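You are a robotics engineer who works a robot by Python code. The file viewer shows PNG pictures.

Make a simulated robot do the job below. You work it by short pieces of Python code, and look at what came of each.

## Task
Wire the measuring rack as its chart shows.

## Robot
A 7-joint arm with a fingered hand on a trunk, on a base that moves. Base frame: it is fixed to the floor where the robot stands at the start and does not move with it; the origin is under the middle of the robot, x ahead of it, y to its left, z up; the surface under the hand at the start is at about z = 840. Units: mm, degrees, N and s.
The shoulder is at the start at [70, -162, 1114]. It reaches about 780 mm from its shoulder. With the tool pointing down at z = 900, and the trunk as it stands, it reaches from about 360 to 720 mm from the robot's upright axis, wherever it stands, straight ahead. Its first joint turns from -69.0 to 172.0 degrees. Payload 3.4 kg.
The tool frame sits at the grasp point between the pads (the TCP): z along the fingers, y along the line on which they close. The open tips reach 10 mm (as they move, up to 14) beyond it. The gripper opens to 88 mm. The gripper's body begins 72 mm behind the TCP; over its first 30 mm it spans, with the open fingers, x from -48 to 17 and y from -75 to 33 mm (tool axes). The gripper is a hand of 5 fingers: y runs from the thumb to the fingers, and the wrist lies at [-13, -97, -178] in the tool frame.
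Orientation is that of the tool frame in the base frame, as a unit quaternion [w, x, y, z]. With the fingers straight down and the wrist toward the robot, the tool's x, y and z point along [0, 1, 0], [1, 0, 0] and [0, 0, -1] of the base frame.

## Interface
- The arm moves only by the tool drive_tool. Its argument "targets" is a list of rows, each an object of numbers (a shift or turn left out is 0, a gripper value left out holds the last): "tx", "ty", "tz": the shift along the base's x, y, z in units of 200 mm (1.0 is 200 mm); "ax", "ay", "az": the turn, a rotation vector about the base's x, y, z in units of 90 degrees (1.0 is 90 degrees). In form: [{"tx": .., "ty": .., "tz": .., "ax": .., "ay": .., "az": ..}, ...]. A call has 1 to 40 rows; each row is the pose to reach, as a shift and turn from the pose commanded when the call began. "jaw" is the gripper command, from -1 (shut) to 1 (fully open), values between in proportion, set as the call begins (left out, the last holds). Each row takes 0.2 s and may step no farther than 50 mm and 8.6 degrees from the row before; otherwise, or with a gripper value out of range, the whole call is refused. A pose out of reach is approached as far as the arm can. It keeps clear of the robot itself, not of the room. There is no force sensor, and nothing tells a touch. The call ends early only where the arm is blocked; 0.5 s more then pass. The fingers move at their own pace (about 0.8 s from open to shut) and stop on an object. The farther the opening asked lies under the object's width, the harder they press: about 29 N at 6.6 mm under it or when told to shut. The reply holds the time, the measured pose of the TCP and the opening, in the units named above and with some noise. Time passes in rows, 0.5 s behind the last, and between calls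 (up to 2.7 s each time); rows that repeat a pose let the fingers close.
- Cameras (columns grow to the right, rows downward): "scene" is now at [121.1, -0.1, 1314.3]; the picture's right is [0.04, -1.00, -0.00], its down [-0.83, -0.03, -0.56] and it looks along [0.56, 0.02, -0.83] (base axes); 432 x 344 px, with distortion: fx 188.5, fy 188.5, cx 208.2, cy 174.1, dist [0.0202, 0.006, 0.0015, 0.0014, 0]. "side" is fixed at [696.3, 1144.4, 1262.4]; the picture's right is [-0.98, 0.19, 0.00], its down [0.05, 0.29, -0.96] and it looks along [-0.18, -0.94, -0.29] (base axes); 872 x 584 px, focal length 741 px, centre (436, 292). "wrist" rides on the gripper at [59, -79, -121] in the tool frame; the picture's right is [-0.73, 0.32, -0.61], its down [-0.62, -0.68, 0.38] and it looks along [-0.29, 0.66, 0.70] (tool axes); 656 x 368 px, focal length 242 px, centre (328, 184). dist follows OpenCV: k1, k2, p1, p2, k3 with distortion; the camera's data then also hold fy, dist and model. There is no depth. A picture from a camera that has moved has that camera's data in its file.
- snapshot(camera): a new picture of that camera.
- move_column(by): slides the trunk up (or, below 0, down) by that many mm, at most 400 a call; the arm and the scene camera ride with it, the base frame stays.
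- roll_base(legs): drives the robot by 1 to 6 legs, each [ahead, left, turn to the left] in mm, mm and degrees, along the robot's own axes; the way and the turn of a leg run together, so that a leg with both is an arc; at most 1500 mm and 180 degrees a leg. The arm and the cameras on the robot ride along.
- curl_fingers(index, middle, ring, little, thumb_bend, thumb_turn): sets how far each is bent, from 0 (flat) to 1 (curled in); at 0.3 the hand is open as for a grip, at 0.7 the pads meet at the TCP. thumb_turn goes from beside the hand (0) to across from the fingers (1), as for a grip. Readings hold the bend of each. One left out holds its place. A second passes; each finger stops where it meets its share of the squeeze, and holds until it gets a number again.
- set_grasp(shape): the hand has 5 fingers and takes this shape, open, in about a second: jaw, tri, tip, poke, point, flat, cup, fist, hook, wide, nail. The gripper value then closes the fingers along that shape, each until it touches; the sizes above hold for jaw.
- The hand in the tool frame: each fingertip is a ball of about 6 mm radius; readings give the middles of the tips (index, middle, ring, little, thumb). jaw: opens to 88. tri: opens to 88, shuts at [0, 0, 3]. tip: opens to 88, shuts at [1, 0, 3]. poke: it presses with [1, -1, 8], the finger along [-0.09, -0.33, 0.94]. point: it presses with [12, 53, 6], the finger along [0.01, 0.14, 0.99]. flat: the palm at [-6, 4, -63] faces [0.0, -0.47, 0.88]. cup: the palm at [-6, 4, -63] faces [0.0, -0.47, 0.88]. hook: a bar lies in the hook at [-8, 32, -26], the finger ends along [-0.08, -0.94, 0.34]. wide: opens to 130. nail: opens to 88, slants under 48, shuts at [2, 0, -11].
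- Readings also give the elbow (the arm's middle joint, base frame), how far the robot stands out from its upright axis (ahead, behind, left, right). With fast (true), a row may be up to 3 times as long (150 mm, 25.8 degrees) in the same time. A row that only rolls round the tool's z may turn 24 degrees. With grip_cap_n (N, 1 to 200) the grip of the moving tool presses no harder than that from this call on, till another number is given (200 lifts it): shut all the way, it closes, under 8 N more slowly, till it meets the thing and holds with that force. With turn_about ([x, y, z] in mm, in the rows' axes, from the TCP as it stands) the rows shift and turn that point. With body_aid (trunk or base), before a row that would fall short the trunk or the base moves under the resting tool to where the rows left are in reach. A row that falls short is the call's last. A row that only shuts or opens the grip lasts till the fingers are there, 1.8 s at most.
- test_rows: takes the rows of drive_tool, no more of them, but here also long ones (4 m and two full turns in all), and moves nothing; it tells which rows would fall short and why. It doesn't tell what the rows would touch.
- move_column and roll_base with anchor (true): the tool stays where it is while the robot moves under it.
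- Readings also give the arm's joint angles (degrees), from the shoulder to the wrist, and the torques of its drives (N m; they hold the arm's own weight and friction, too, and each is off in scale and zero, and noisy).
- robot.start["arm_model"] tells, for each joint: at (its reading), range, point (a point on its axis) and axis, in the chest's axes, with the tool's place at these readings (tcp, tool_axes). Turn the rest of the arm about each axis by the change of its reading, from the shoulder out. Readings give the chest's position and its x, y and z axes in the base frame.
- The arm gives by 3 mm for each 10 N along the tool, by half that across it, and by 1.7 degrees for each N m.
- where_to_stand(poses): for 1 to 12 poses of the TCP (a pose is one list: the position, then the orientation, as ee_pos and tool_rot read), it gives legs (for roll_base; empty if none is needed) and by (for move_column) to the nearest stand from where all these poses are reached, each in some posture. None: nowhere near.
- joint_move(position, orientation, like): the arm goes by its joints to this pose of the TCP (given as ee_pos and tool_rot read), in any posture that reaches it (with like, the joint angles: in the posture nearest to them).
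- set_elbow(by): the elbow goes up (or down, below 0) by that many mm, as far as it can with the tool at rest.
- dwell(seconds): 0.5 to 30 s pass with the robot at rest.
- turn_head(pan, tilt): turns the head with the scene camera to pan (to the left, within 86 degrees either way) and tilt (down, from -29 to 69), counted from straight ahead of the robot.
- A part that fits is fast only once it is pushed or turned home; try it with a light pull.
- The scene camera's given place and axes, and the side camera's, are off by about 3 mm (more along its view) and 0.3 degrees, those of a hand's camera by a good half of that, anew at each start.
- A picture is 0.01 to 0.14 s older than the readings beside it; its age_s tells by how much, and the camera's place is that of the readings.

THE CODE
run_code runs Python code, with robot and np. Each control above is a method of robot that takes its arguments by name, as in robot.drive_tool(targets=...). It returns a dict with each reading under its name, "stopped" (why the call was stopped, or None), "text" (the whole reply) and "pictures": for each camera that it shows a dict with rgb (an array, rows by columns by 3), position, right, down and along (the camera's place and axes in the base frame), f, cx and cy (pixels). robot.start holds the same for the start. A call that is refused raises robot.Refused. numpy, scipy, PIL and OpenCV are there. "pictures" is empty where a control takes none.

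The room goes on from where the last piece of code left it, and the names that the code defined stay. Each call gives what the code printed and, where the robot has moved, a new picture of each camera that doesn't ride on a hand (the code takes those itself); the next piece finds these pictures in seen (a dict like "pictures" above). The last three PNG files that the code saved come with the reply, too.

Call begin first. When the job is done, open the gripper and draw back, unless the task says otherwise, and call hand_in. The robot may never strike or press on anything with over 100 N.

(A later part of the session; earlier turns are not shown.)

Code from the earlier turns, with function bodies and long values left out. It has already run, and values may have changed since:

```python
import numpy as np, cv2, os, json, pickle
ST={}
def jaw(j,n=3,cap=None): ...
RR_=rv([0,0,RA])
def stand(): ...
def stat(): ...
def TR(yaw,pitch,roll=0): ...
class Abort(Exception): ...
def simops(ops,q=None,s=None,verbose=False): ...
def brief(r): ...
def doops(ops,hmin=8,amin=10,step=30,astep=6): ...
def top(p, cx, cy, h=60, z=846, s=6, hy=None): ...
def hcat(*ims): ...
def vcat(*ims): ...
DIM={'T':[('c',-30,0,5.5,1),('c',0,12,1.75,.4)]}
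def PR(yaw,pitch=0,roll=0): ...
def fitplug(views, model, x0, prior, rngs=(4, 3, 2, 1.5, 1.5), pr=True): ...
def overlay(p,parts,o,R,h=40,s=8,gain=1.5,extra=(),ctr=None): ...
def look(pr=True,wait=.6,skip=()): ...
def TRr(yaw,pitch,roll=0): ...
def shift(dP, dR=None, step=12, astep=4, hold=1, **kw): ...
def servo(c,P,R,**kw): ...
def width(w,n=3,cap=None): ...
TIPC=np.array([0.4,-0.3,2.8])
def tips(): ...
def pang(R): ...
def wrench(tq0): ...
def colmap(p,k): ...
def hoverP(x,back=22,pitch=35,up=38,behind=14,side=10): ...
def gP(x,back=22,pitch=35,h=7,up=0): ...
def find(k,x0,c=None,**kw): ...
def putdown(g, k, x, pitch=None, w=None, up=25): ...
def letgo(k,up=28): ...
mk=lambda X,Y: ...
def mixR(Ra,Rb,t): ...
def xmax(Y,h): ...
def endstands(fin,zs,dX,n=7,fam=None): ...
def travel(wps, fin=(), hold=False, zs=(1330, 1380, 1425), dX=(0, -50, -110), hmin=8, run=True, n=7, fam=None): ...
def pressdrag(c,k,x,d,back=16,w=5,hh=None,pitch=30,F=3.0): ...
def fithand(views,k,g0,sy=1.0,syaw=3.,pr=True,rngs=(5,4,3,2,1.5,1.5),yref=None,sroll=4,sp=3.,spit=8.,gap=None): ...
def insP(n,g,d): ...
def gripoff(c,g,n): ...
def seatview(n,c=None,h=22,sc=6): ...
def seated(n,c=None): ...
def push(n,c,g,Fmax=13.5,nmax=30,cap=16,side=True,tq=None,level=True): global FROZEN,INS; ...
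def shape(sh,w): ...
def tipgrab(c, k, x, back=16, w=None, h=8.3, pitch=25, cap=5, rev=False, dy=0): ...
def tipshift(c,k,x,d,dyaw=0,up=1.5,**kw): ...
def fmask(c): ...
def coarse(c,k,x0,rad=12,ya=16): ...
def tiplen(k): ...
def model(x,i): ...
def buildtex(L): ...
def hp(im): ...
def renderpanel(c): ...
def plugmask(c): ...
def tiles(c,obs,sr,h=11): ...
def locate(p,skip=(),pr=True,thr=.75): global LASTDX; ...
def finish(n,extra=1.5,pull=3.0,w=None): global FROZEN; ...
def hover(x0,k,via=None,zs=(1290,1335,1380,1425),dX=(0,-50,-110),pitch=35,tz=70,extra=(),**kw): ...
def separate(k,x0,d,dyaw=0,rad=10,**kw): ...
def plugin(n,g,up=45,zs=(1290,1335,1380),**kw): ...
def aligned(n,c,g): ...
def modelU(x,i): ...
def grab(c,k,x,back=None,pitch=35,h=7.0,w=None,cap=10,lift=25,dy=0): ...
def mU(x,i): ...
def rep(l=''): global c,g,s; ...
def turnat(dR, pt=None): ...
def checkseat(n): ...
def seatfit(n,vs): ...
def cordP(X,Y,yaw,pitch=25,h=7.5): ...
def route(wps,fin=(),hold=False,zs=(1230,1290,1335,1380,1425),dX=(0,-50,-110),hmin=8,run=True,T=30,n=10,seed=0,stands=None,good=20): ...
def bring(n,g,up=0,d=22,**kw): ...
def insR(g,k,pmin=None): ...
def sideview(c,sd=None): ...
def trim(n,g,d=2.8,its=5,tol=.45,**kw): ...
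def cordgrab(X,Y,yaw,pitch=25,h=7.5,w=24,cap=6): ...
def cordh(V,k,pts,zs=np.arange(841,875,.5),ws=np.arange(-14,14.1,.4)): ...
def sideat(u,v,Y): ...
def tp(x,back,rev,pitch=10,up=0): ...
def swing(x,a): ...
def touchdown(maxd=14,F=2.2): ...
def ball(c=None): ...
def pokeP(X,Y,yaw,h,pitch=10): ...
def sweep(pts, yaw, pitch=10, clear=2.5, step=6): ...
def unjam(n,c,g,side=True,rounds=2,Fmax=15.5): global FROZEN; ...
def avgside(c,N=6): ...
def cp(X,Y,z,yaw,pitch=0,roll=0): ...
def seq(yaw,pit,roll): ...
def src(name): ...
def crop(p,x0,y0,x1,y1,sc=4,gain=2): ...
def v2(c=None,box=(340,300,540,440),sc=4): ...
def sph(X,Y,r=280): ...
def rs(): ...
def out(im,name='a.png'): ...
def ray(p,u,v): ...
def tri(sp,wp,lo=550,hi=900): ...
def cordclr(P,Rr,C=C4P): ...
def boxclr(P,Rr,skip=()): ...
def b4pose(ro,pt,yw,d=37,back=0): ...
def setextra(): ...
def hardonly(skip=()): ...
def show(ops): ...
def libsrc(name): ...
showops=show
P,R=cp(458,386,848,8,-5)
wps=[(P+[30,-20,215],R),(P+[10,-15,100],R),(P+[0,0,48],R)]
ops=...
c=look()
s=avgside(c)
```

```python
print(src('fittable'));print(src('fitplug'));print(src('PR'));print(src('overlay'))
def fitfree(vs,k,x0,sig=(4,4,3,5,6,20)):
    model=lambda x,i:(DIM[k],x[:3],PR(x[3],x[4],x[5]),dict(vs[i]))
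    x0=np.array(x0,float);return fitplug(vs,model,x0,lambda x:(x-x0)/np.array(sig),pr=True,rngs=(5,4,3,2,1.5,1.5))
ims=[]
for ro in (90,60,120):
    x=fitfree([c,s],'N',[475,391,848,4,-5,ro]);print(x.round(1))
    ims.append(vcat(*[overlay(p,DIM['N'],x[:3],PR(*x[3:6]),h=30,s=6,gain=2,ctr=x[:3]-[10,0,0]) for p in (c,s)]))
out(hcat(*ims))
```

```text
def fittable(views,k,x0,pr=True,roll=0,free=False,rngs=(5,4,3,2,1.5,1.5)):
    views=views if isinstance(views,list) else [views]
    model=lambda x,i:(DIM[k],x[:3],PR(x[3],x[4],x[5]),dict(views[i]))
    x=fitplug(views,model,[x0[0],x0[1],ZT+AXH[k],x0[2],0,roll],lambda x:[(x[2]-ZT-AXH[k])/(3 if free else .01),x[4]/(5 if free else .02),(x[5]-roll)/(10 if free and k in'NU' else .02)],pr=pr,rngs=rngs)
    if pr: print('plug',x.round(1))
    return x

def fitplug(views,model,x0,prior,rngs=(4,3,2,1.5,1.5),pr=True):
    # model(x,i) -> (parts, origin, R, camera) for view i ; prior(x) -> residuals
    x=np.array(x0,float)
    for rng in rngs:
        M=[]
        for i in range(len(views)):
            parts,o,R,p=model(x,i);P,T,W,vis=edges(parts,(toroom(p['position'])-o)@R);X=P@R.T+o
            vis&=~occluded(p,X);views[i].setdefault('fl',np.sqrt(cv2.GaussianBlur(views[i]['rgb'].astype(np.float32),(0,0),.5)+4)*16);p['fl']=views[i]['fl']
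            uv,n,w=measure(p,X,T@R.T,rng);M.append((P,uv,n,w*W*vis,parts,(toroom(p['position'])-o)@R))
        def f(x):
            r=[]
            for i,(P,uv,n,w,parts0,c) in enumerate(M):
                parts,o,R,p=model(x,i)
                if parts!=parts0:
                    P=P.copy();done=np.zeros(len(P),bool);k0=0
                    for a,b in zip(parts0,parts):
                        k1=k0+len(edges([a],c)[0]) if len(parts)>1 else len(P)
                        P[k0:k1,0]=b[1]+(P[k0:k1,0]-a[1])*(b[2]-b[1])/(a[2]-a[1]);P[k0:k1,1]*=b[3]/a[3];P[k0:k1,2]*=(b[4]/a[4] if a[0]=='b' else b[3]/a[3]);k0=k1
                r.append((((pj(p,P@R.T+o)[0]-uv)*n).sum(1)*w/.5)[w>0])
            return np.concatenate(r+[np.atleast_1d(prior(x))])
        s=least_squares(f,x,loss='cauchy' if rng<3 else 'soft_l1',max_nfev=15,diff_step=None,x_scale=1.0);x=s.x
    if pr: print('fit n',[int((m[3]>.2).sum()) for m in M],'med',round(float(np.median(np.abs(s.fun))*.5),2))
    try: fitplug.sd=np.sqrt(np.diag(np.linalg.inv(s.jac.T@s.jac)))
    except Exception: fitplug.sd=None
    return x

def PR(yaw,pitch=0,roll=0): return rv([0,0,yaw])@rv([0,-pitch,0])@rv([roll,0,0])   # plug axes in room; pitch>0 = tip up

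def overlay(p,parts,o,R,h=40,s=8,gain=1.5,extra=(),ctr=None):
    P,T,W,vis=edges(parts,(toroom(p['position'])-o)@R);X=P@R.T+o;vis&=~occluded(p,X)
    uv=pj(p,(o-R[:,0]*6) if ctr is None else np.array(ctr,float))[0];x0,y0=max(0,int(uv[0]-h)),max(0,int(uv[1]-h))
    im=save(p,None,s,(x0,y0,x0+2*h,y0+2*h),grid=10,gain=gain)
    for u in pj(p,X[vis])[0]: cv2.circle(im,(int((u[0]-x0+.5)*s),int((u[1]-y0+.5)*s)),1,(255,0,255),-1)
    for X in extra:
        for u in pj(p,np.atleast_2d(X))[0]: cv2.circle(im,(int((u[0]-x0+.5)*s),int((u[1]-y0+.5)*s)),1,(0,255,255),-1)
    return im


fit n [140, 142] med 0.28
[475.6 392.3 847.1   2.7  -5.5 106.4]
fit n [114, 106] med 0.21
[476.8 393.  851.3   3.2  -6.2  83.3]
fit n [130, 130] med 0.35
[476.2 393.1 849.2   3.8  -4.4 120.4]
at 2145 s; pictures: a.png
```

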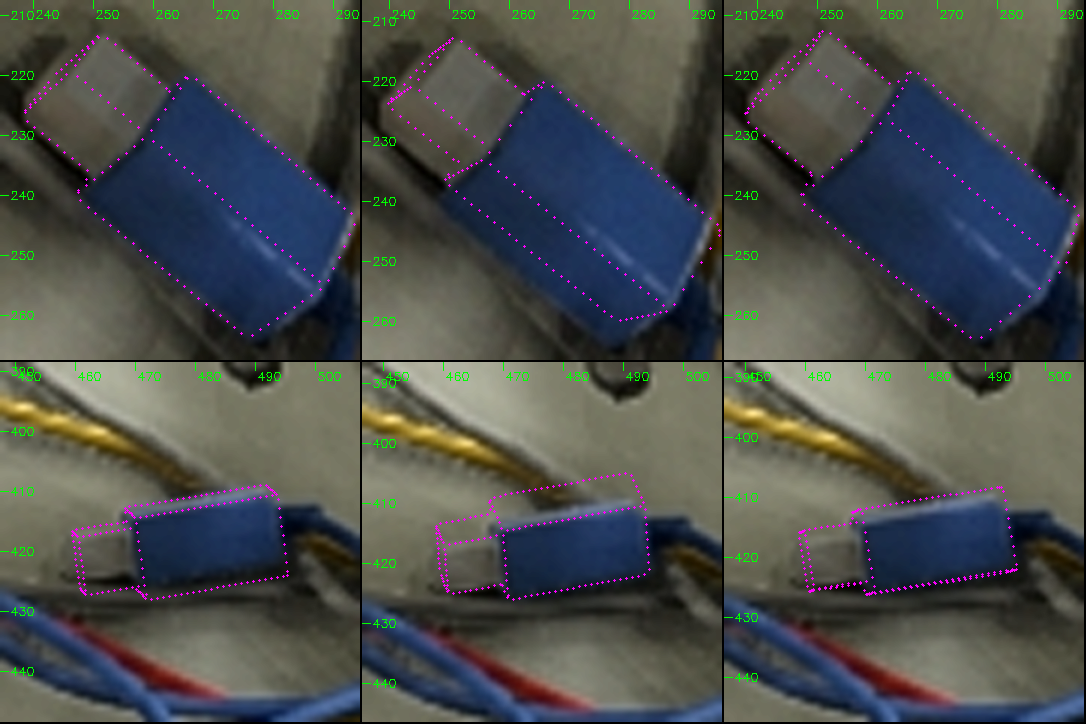

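```python
xb=np.array([475.6,392.3,847.4,2.7,-5.5,102.])
def gpp(x,up,back=15,dz=2.0):
    g=x[:3]-PR(x[3],x[4])[:,0]*back+[0,-.5,dz+up];R=TRr(x[3],-5,4);return g-R@TIPC,R
servo(c,*gpp(xb,20),step=6);c=look(pr=False)
xb=fitfree([c],'N',xb,sig=(4,4,.3,3,2,8));print(xb.round(1))
tq=np.array(ST['joint torques'])
servo(c,*gpp(xb,3),step=5);c=look(pr=False);print(wrench(tq).round(1));tq=np.array(ST['joint torques'])
servo(c,*gpp(xb,0));c0=look(pr=False);print(wrench(tq).round(1),(gpp(xb,0)[0]-c0['P']).round(1))
jaw(-1,6,cap=5);jaw(-1,2,cap=8);print(tips())
c1=look(pr=False);shift([0,0,20],step=5);c=look(pr=False);s=avgside(c,3);print(tips())
out(hcat(crop(c0,230,150,400,320,3,2.2),crop(c1,230,150,400,320,3,2.2),crop(c,230,150,400,320,3,2.2)))
out(crop(s,400,350,580,470,6,2),'b.png')
```

```text
fit n [123] med 0.27
[479.6 396.3 856.3   1.5 -10.3  94. ]
[ 0.1 -0.1  0.3]
[-0.3 -0.1 -0.5] [-0.8 -0.5  2.8]
(0.0, [0.7, 2.9, 3.1], [-0.2, -8.7, 2.0])
(0.0, [2.2, 1.7, 3.2], [-2.0, -5.1, 0.5])
at 2156 s; pictures: scene, side, a.png, b.png
```

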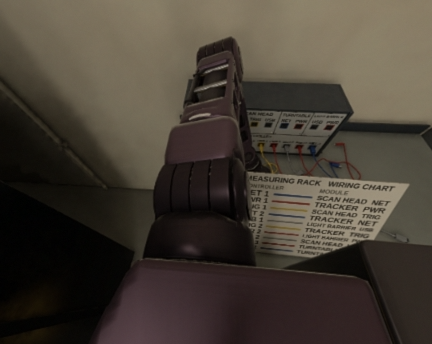

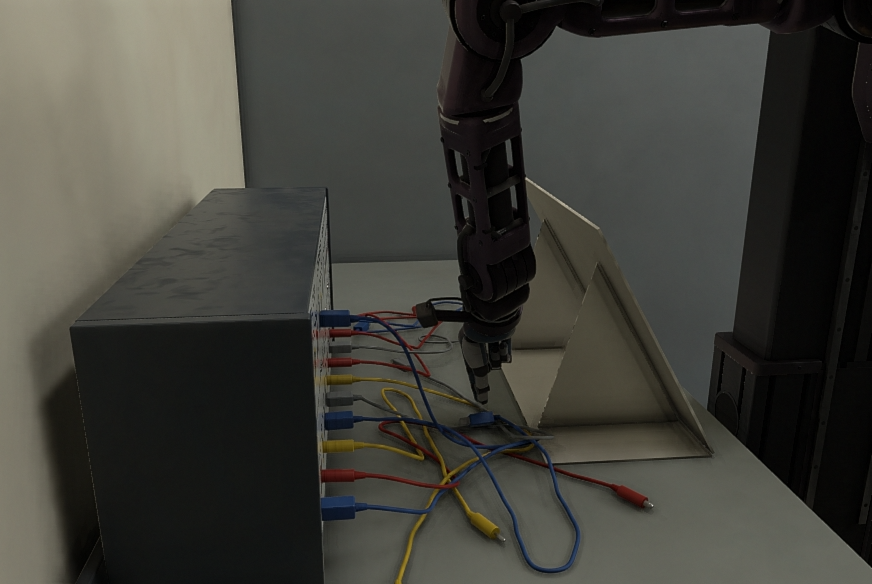

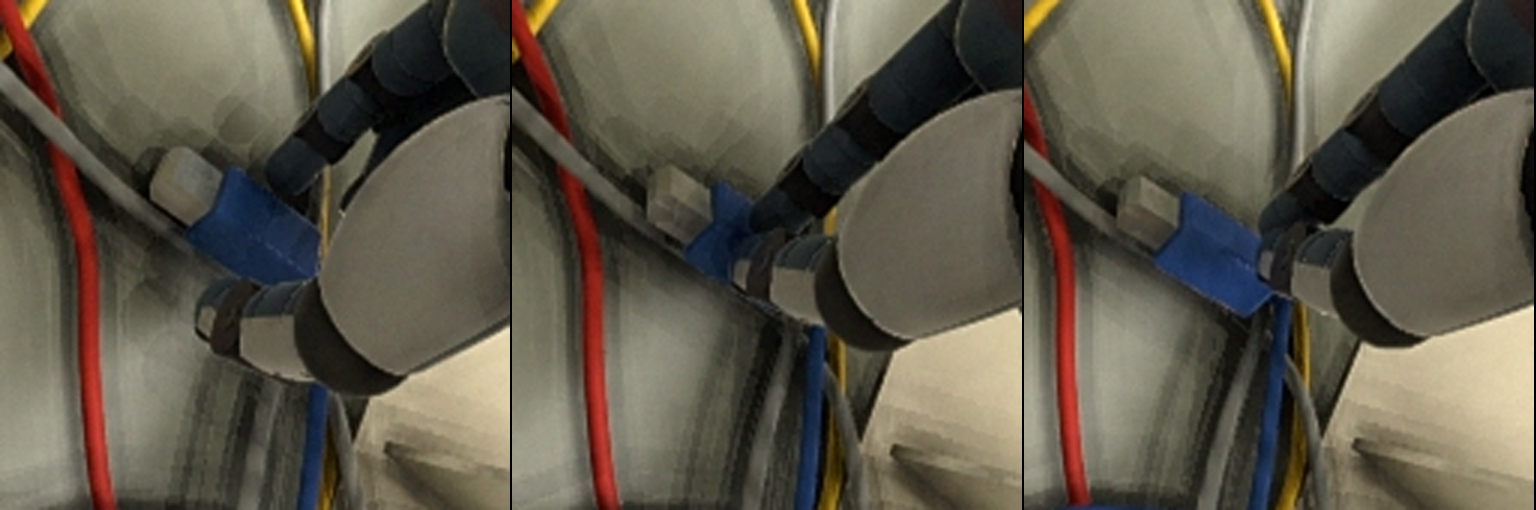

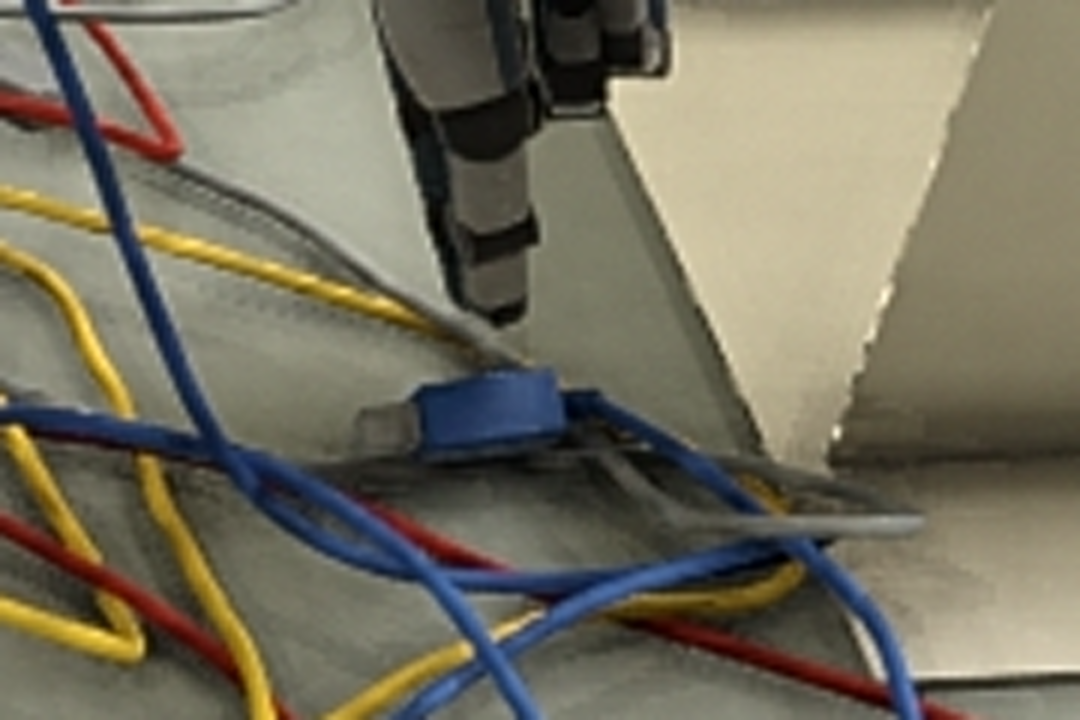

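```python
width(28,4);shift([0,-12,12]);c=look(pr=False);s=avgside(c,6)
def fitfree(vs,k,x0,sig=(4,4,3,5,6,20),z=None,pr=True):
    x0=np.array(x0,float)
    model=lambda x,i:(DIM[k],np.r_[x[:2],x[2] if z is None else z],PR(x[3],x[4],x[5]),dict(vs[i]))
    x=fitplug(vs,model,x0,lambda x:(x-x0)/np.array(sig),pr=pr,rngs=(5,4,3,2,1.5,1.5))
    if z is not None: x[2]=z
    return x
ims=[]
for ro in (125,145,165,180):
    x=fitfree([c,s],'N',[475,391,847,2,-5,ro],z=846.5);print(x.round(1))
    ims.append(vcat(*[overlay(p,DIM['N'],x[:3],PR(*x[3:6]),h=36,s=6,gain=2,ctr=x[:3]-[10,0,0]) for p in (c,s)]))
out(hcat(*ims))
```

```text
fit n [131, 138] med 0.34
[476.7 394.  846.5   3.5  -3.2 151.2]
fit n [138, 141] med 0.31
[477.2 393.6 846.5  10.3   2.9 158.4]
fit n [133, 138] med 0.32
[476.8 394.  846.5   3.1  -2.7 152.4]
fit n [135, 143] med 0.29
[477.1 394.6 846.5   4.1 -10.1 215.9]
at 2160 s; pictures: scene, side, a.png
```

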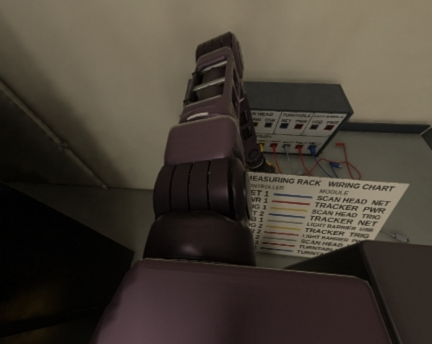

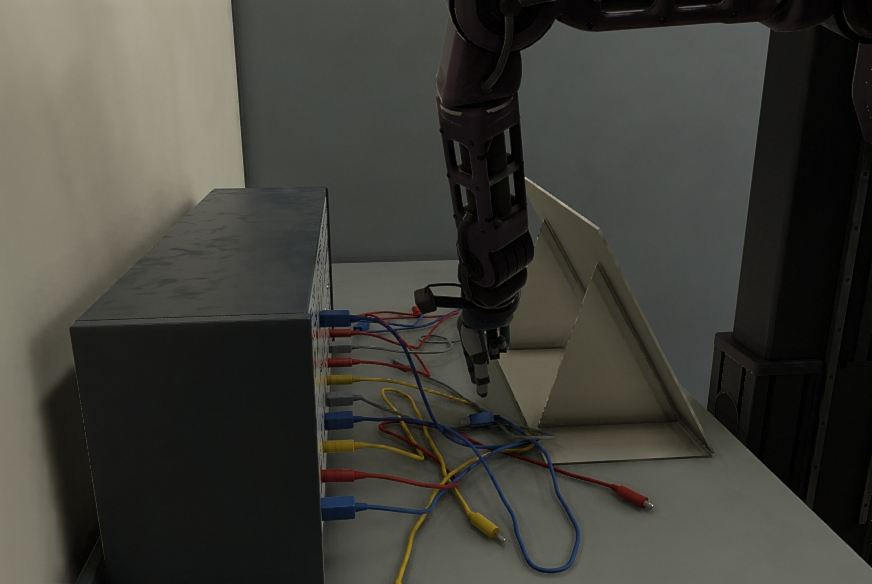

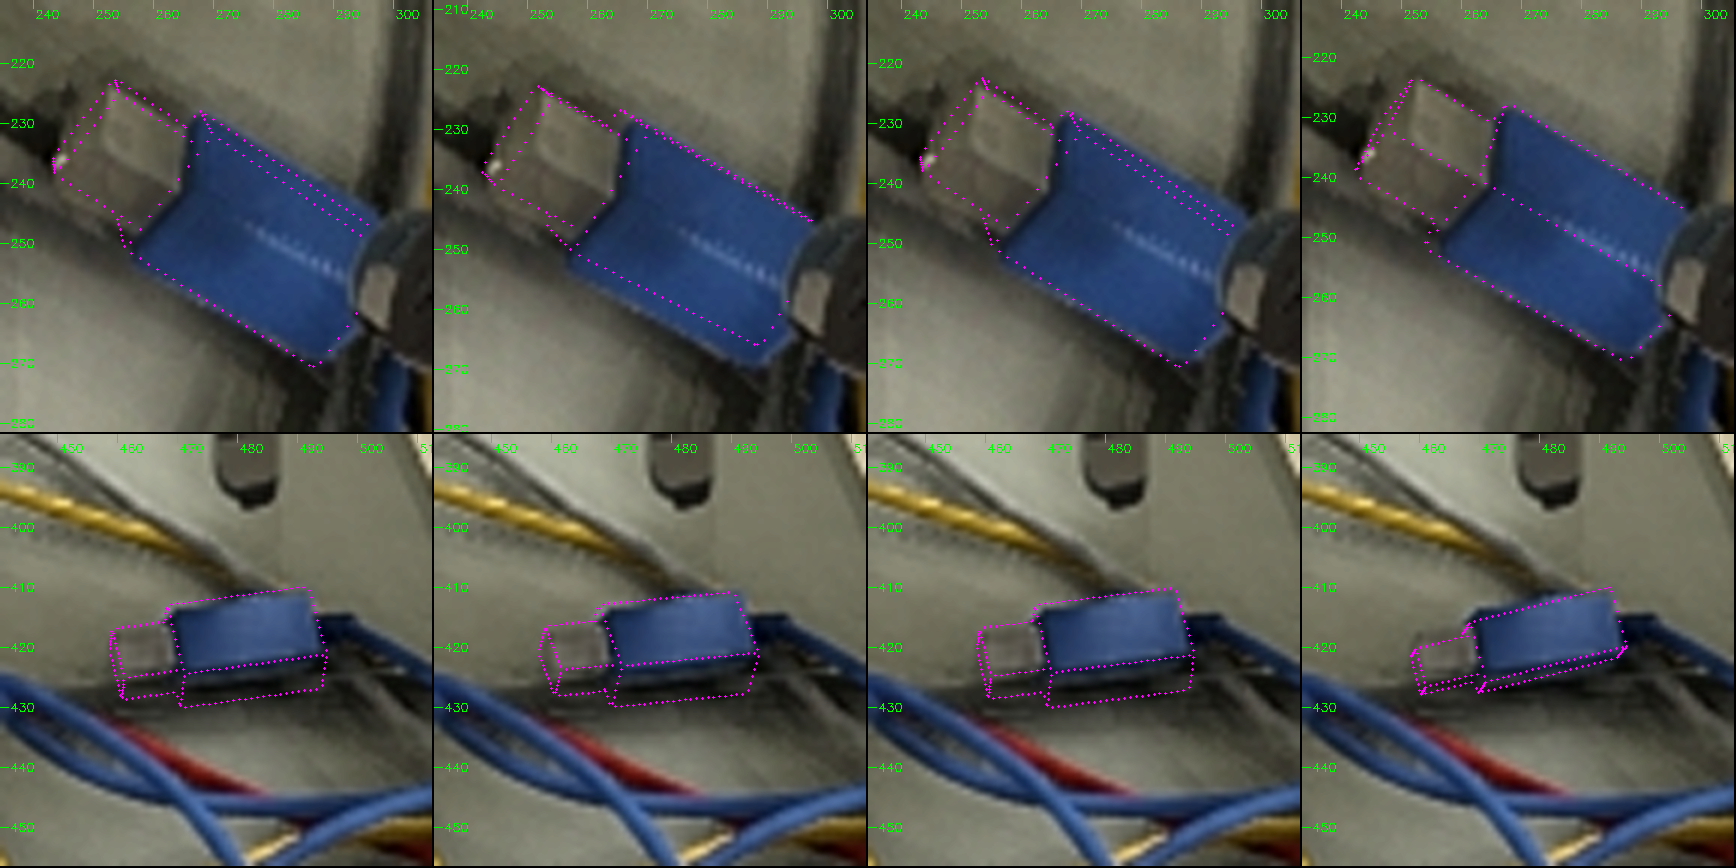

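```python
def fit2(vs,k,x0,sig=(3,3,2,4,4,10),z=None,rngs=(2.5,2,1.5,1.5)):
    x0=np.array(x0,float)
    model=lambda x,i:(DIM[k],np.r_[x[:2],x[2] if z is None else z],PR(x[3],x[4],x[5]),dict(vs[i]))
    x=fitplug(vs,model,x0,lambda x:(x-x0)/np.array(sig),pr=True,rngs=rngs)
    if z is not None: x[2]=z
    return x
ims=[]
for ro,z in ((110,848),(122,848),(25,847),(38,847.5)):
    x=fit2([c,s],'N',[477,394.3,z,4,-7,ro]);print(x.round(1))
    ims.append(vcat(*[overlay(p,DIM['N'],x[:3],PR(*x[3:6]),h=h,s=sc,gain=2.3,ctr=x[:3]-[10,0,0]) for p,h,sc in ((c,34,7),(s,24,10))]))
out(hcat(*ims))
```

```text
fit n [131, 167] med 0.28
[477.9 396.2 849.7   8.4   0.9 117.3]
fit n [130, 167] med 0.28
[477.9 396.2 849.7   8.4   0.9 117.4]
fit n [136, 161] med 0.3
[477.6 395.5 848.9   6.2  -5.3  34.4]
fit n [134, 158] med 0.22
[477.7 395.5 848.7   6.4  -3.8  36.1]
at 2160 s; pictures: a.png
```

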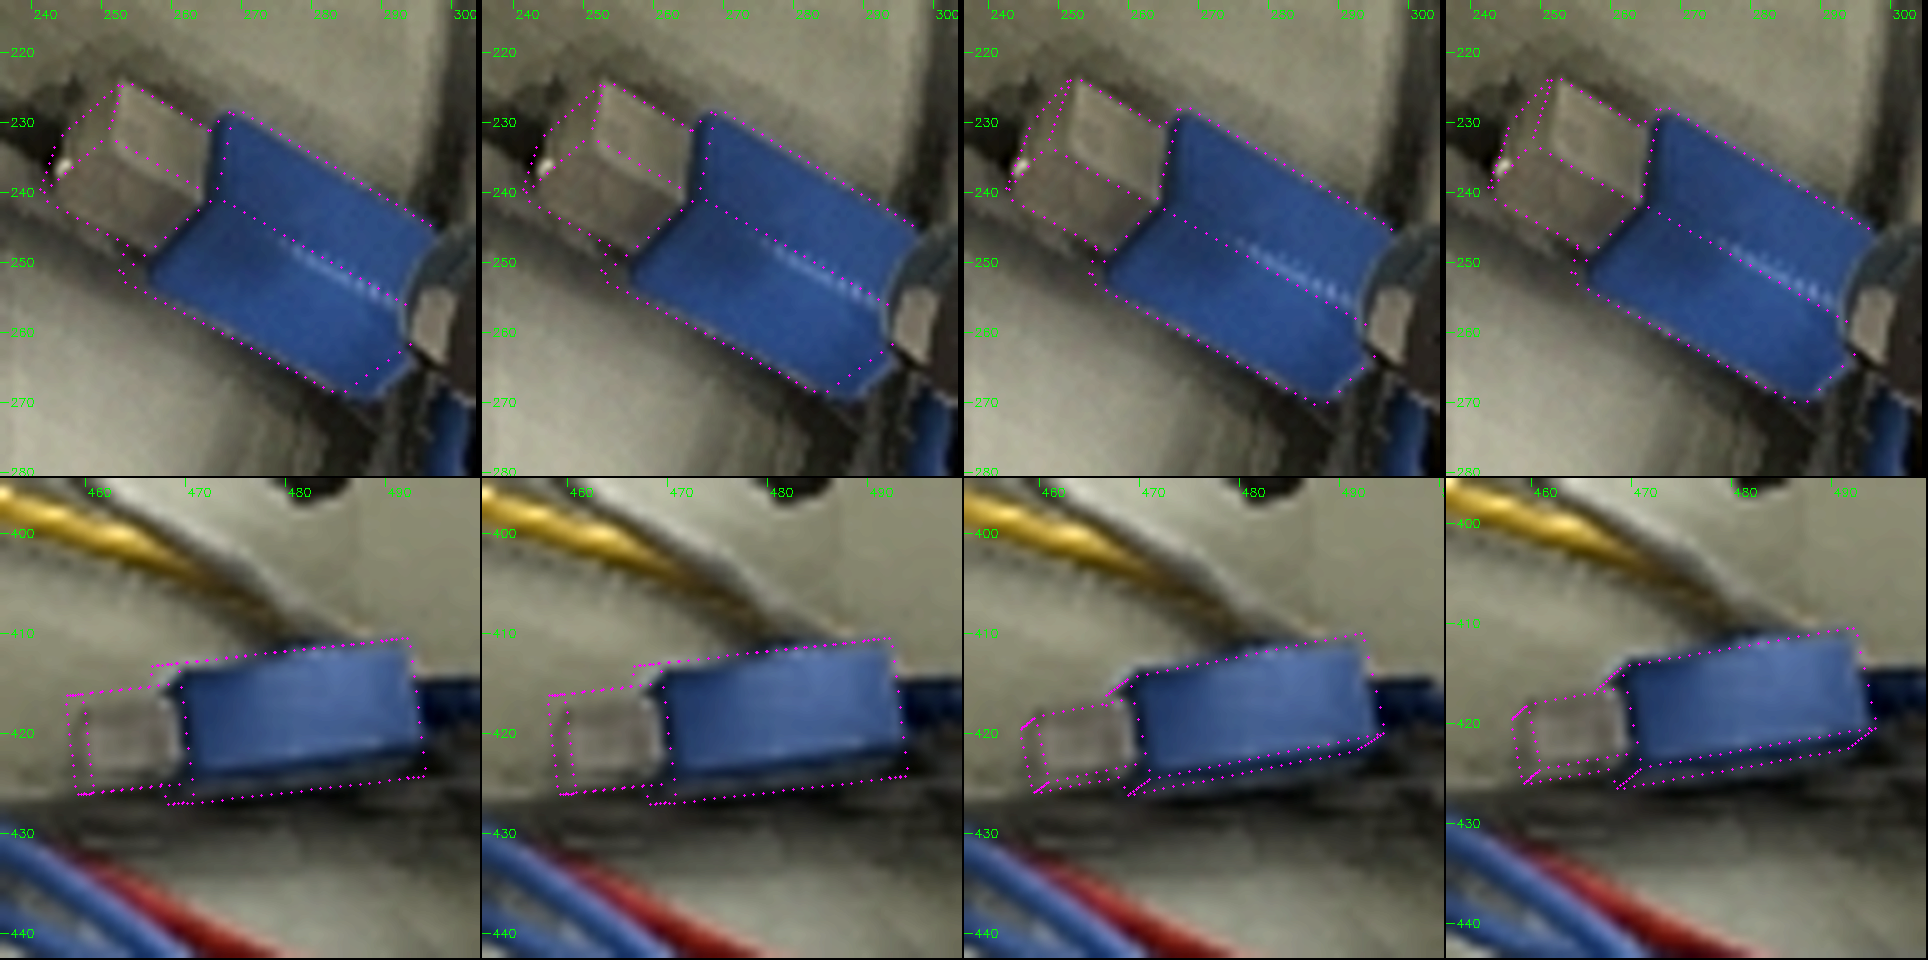

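```python
xb=x.copy();width(29,3)
def gpp(up):
    R=TRr(5,-5,13);return np.array([462.5,392.3,850.2+up])-R@TIPC,R
print(gpp(0)[1][:,1])
servo(c,*gpp(16),step=6);c=look(pr=False);tq=np.array(ST['joint torques'])
servo(c,*gpp(3),step=5);c=look(pr=False);print(wrench(tq).round(1));tq=np.array(ST['joint torques'])
servo(c,*gpp(0));c0=look(pr=False);print(wrench(tq).round(1),(gpp(0)[0]-c0['P']).round(1))
jaw(-1,7,cap=5);print(tips());c1=look(pr=False);s=avgside(c1,3)
out(hcat(crop(c0,230,150,400,320,3,2.2),crop(c1,230,150,400,320,3,2.2),crop(s,440,380,540,450,7,2)))
```

```text
[ 0.08 -0.97 -0.22]
[0.  0.6 2.2]
[-0.8 -0.3 -4.4] [ 0.9 -0.8 -1.8]
(8.8, [0.2, 12.3, 3.6], [0.3, -12.7, 3.1])
at 2169 s; pictures: scene, side, a.png
```

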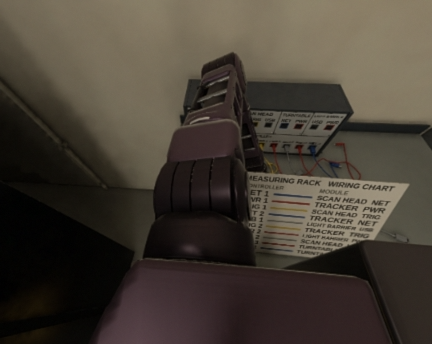

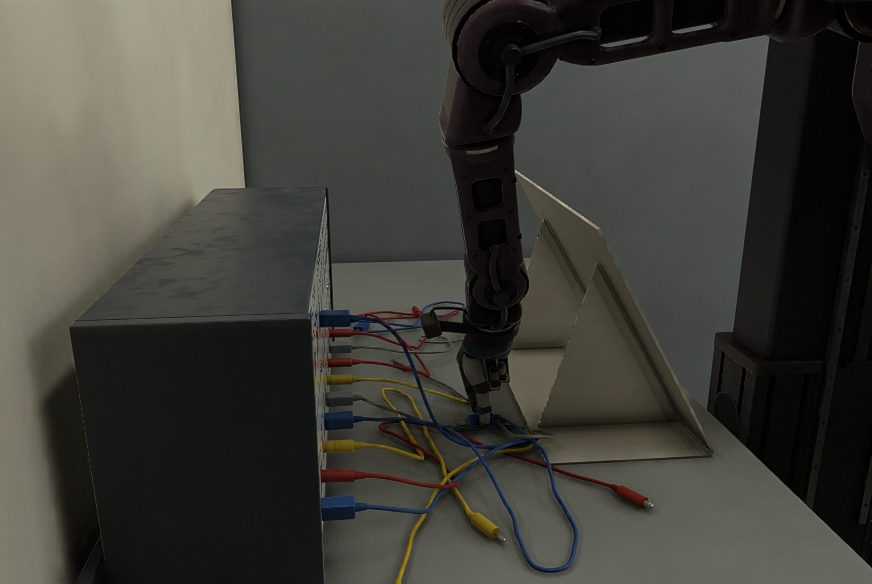

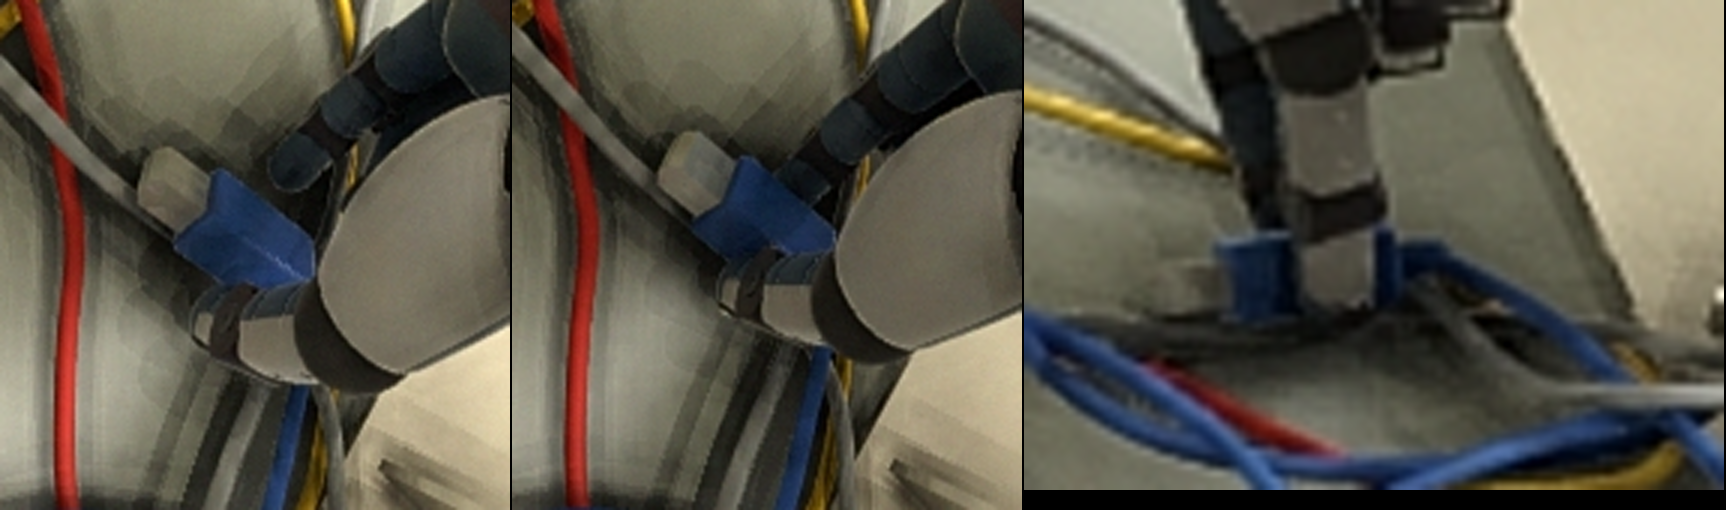

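```python
jaw(-1,2,cap=9);shift([0,0,25],step=5);shift([8,0,45],step=8)
c=look(pr=False);s=avgside(c,3);print(tips());stat()
out(hcat(crop(c,180,120,440,368,3,2.2),crop(s,380,320,600,480,5,2)))
for (X,Y,yw) in[(400,700,90),(400,700,70),(380,690,50),(350,690,70)]:
  for ro in (48,-45):
    P,R=cp(X,Y,853,yw,0,ro)
    print(X,Y,yw,ro,np.round(endstands([(P+[0,0,60],R),(P,R)],(1230,1290,1335,1380),(0,-50,-110),3)).tolist())
```

```text
(7.3, [0.5, 11.6, 4.3], [2.7, -12.3, 3.2])
t 2173.3 P [470.7 390.5 923.8] ypr [ 5.4 -5.  12.9] q [ -13.   98. -105.  108.  -20.   -9.  -80.] elb [ 484.  570. 1354.] w 7.3 stand [  16.  498.   90. 1334.] clr ('chart', 54.6)
400 700 90 48 [[32.0, 15.0, 494.0, 1335.0], [31.0, 25.0, 424.0, 1335.0], [31.0, -55.0, 529.0, 1335.0]]
400 700 90 -45 [[3.0, -175.0, 739.0, 1380.0]]
400 700 70 48 [[32.0, 25.0, 458.0, 1335.0], [31.0, 25.0, 388.0, 1335.0], [31.0, -25.0, 423.0, 1335.0]]
400 700 70 -45 []
380 690 50 48 [[31.0, -65.0, 658.0, 1335.0], [31.0, -25.0, 413.0, 1335.0], [30.0, -55.0, 623.0, 1290.0]]
380 690 50 -45 [[2.0, -155.0, 800.0, 1380.0], [0.0, -175.0, 730.0, 1380.0]]
350 690 70 48 [[31.0, 25.0, 378.0, 1335.0], [31.0, -25.0, 448.0, 1335.0], [31.0, 25.0, 448.0, 1380.0]]
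350 690 70 -45 []
at 2173 s; pictures: scene, side, a.png
```

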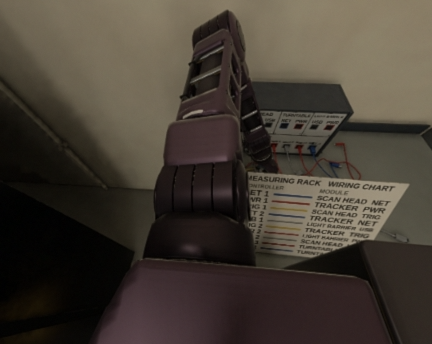

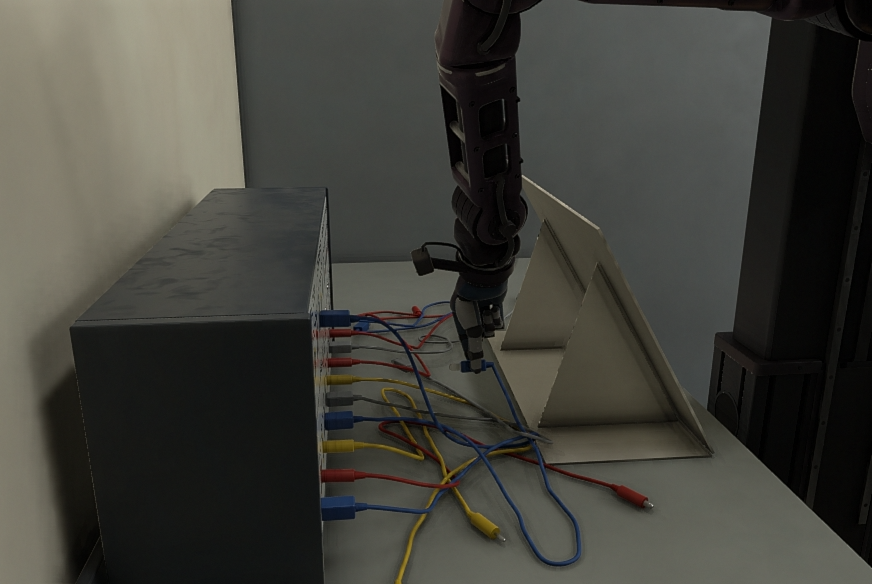

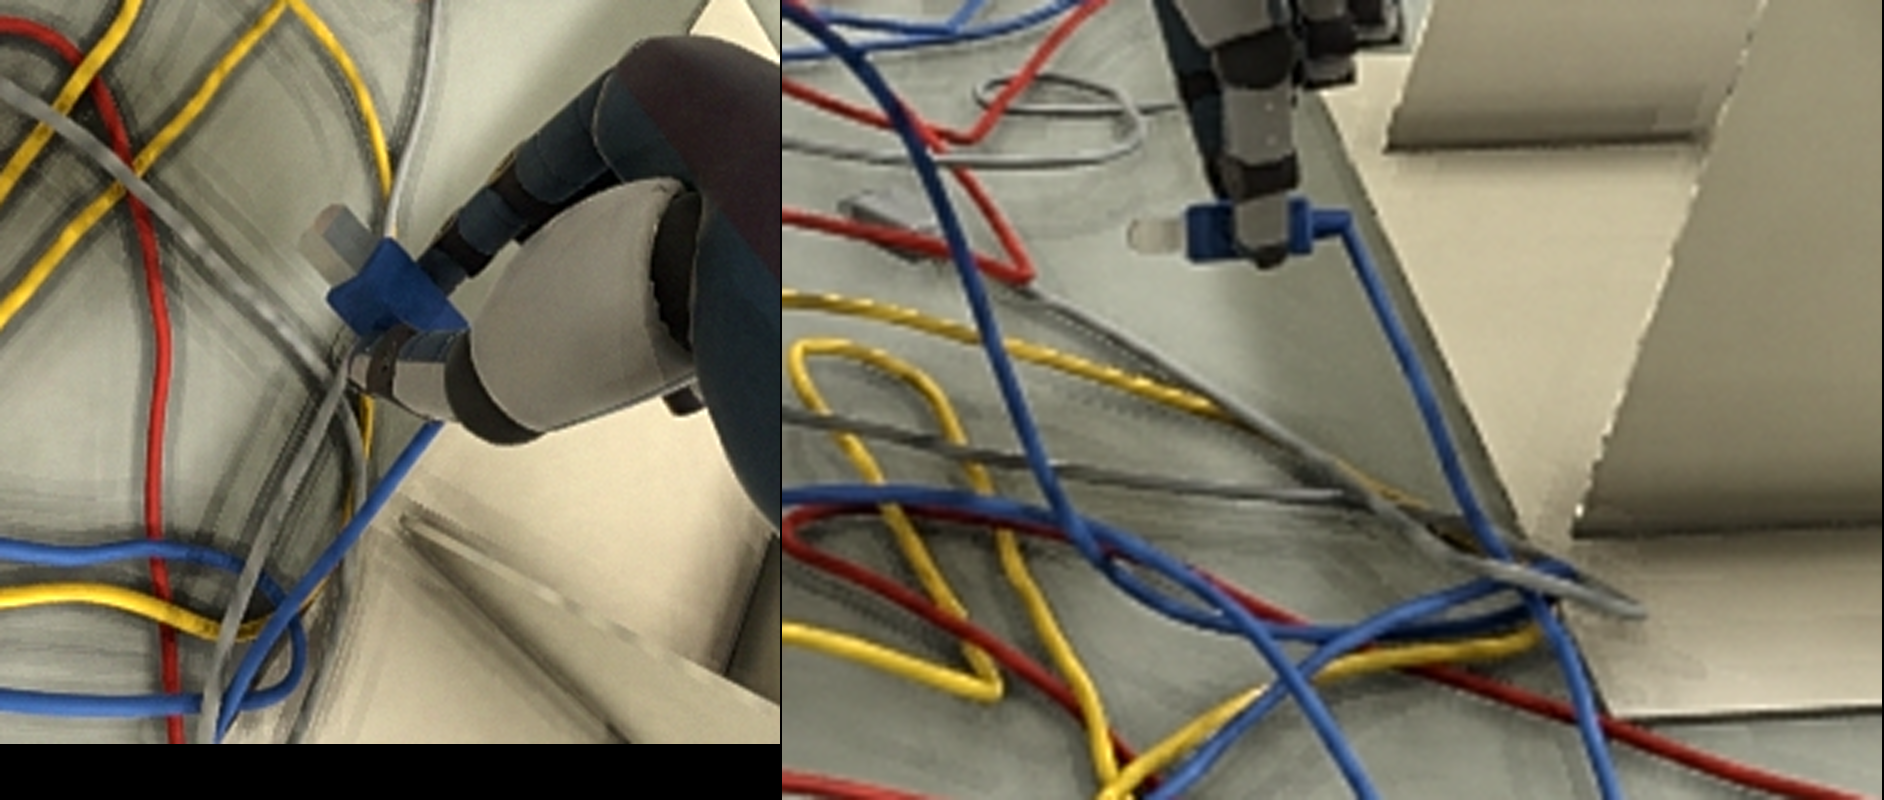

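```python
W=[cp(470,420,965,15,-3,15),cp(465,510,965,35,0,22),cp(425,620,945,60,0,35),cp(395,700,900,80,0,48)]
ops=[('go',*W)];print(brief(simops(ops)),brief(simops(ops+[('go',cp(395,700,853,80,0,48))])))
doops(ops,hmin=8,step=12,astep=4)
c=look(pr=False);s=avgside(c,3);print(tips());stat()
out(hcat(crop(c,100,60,500,368,2,2.2),crop(s,340,340,660,584,3,2)))
```

```text
{'ok': True, 'mm': 7, 'arm': 53, 'hand': 37, 'leg': 999, 'q': array([ -59.,  107.,  -24.,  106.,  -19.,    3., -135.]), 'me': 7, 's': array([  16.,  498.,   90., 1334.])} {'ok': True, 'mm': 1, 'arm': 53, 'hand': 4, 'leg': 999, 'q': array([-47.,  78., -12.,  98., -96.,  31., -79.]), 'me': 19, 's': array([  16.,  498.,   90., 1334.])}
(9.5, [0.8, 11.7, 4.1], [0.7, -12.9, 3.0])
t 2181.0 P [396.8 701.3 903.4] ypr [79.4  0.1 47.9] q [ -58.  108.  -25.  107.  -21.    2. -132.] elb [ 470.  655. 1356.] w 9.5 stand [  15.  500.   90. 1334.] clr ('rack', 140.8)
at 2181 s; pictures: scene, side, a.png
```

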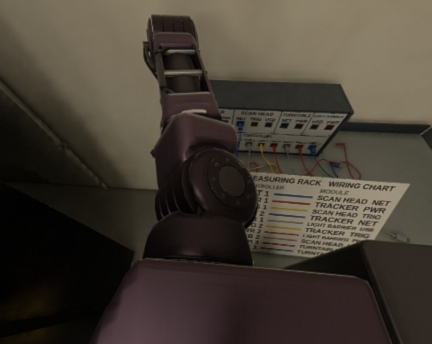

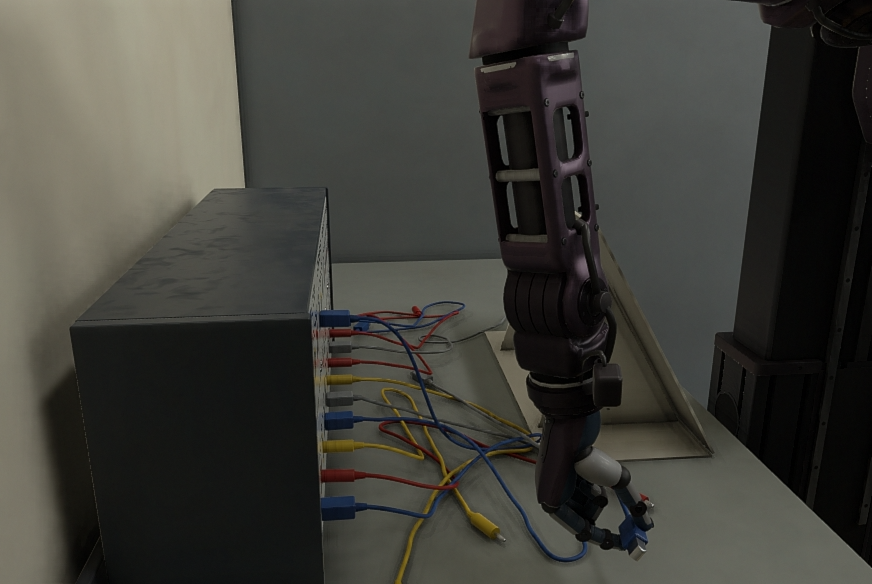

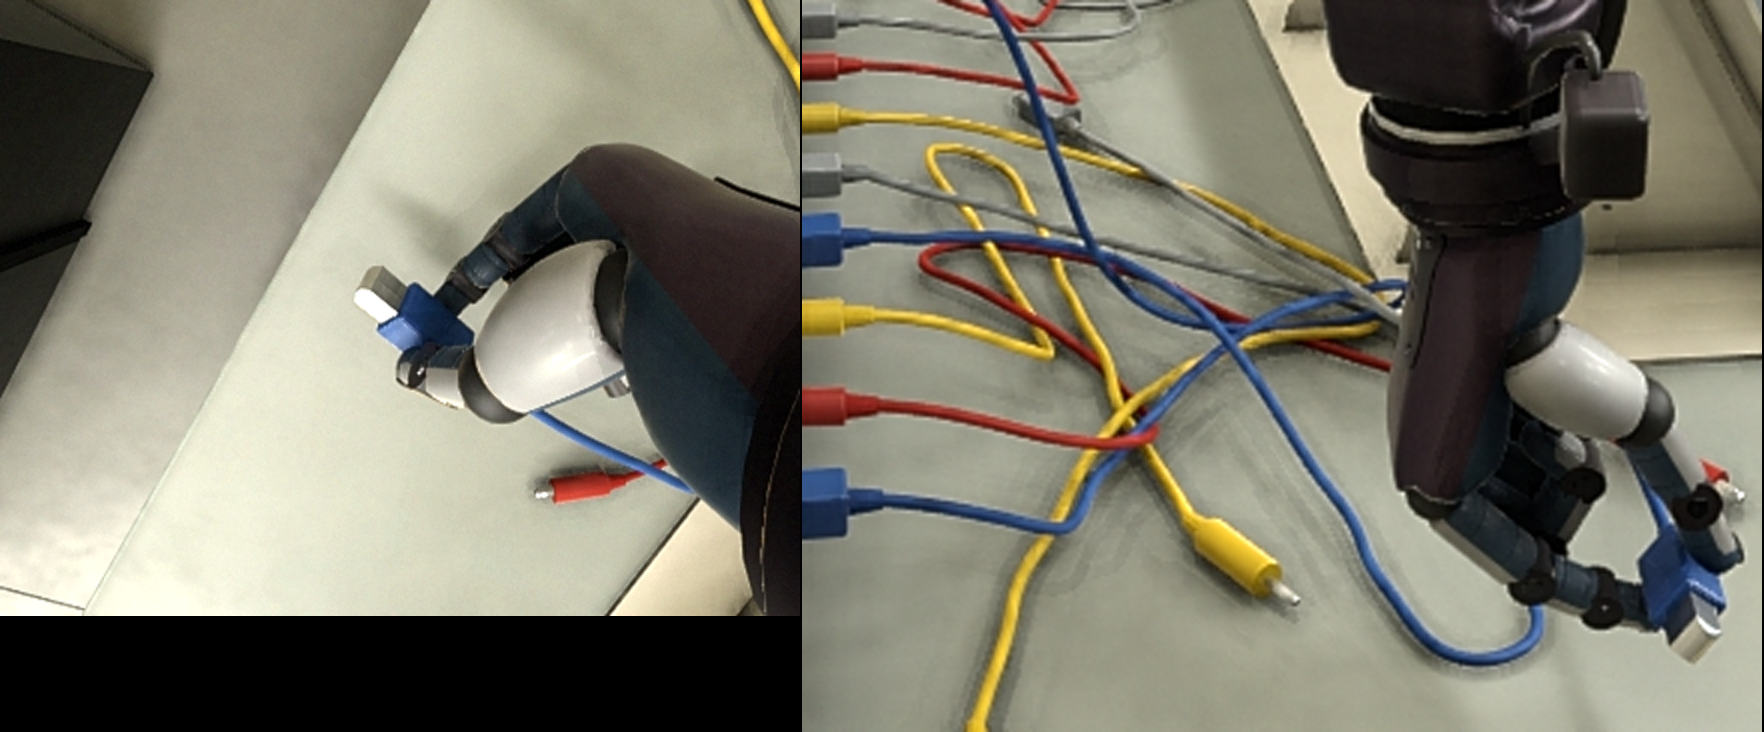

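```python
doops([('go',cp(368,703,900,80,0,48)),('col',1334-36)],hmin=5,step=8);stat()
print(touchdown(16,2.2));stat()
c0=look(pr=False);s0=avgside(c0,2)
shift([0,0,1.0]);width(22,5);width(32,4)
c1=look(pr=False)
doops([('col',stand()[3]+45)],hmin=-5);c=look(pr=False);s=avgside(c,3)
out(hcat(crop(c0,230,150,400,320,3,1.3),crop(c1,230,150,400,320,3,1.3),crop(c,230,150,400,320,3,1.3)))
```

```text
t 2183.3 P [368.8 702.8 865.5] ypr [80.5  0.  48.4] q [ -66.  110.  -19.  111.  -25.   -3. -126.] elb [ 468.  672. 1316.] w 8.9 stand [  16.  500.   90. 1300.] clr ('chart', 148.1)
2.44892225024932
t 2187.3 P [371.7 700.1 856.6] ypr [80.5  0.  48.4] q [ -66.  109.  -18.  110.  -10.   -3. -142.] elb [ 467.  669. 1307.] w 8.8 stand [  15.  499.   90. 1295.] clr ('chart', 145.4)
at 2194 s; pictures: scene, side, a.png
```

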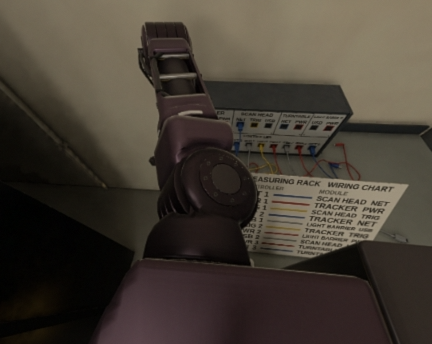

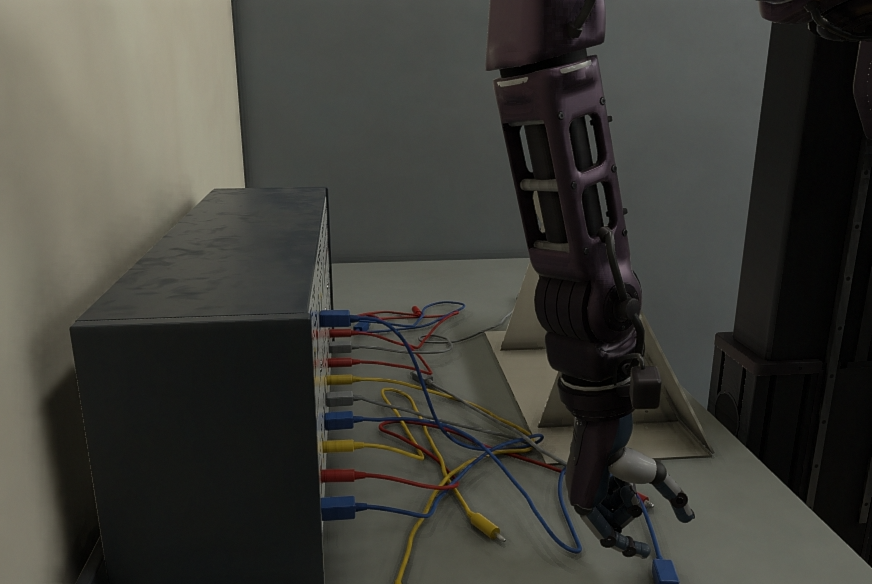

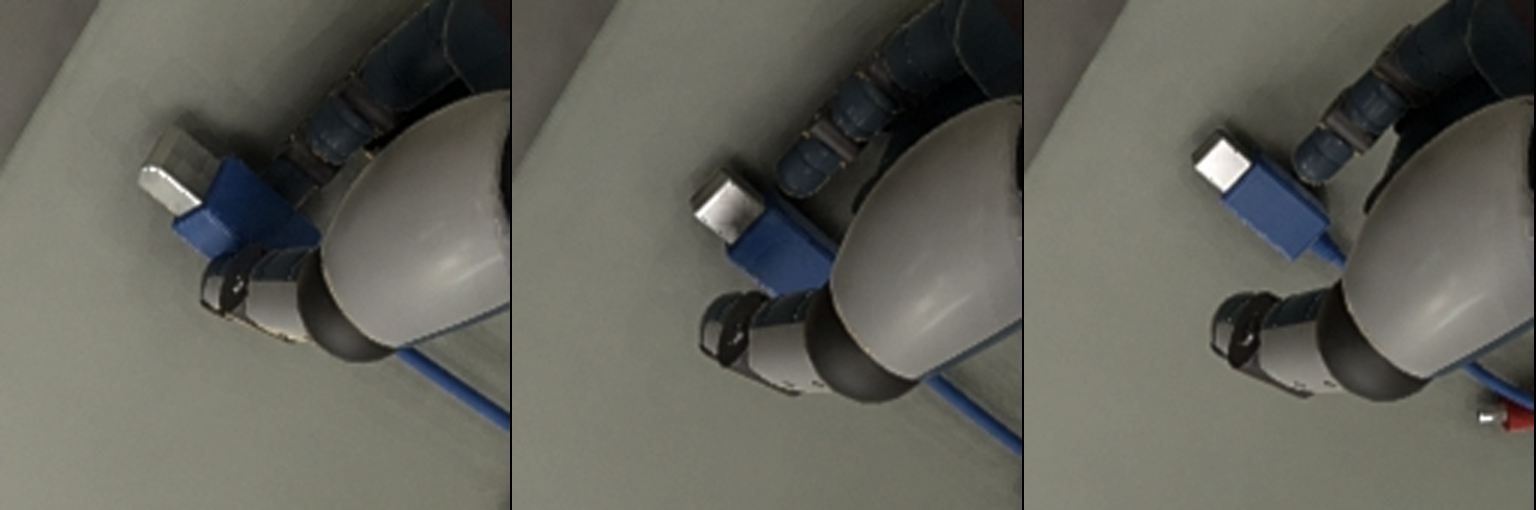

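```python
shape('nail',24)
doops([('col',1425),('go',([420,640,1040],TR(60,5,25)))],hmin=8)
wps=[(np.array([500,170,1080.]),TR(0,5)),(np.array([510,130,1000.]),TR(0,0))]
try: ops=travel(wps,[],zs=(1380,1425),run=False)
except Abort as e:
    print(e);ops=route(wps,[],zs=(1335,1380,1425),run=False,T=40)
showops(ops)
```

```text
travel D [ -85.  240.   90. 1380.] mm 11 11 arm 102 102 hand 49 ex 0 q [-39.  99. -77.  79. -30.  22. -60.]
[('go', [460.0, 407.0, 1080.0]), ('acol', 1380), ('anchor', -85, np.float64(499.8091638129848)), ('anchor', -85, 240), ('go', [500.0, 170.0, 1080.0], [510.0, 130.0, 1000.0])]
   go True [ 460.  407. 1080.] [-31. 106. -95. 126. -27. -36. -92.] 11 115 49
   acol True [ 460.  407. 1080.] [ -30.  114. -103.  131.  -38.  -35.  -85.] 11 115 49
   anchor True [ 460.  407. 1080.] [ -11.  116. -110.  109.  -60.  -12.  -63.] 11 115 49
   anchor True [ 460.  407. 1080.] [-47. 136. -53. 108. -33.  14. -59.] 11 115 49
   go True [ 510.  130. 1000.] [-39.  99. -77.  79. -30.  22. -60.] 11 102 49
at 2201 s; pictures: scene, side
```

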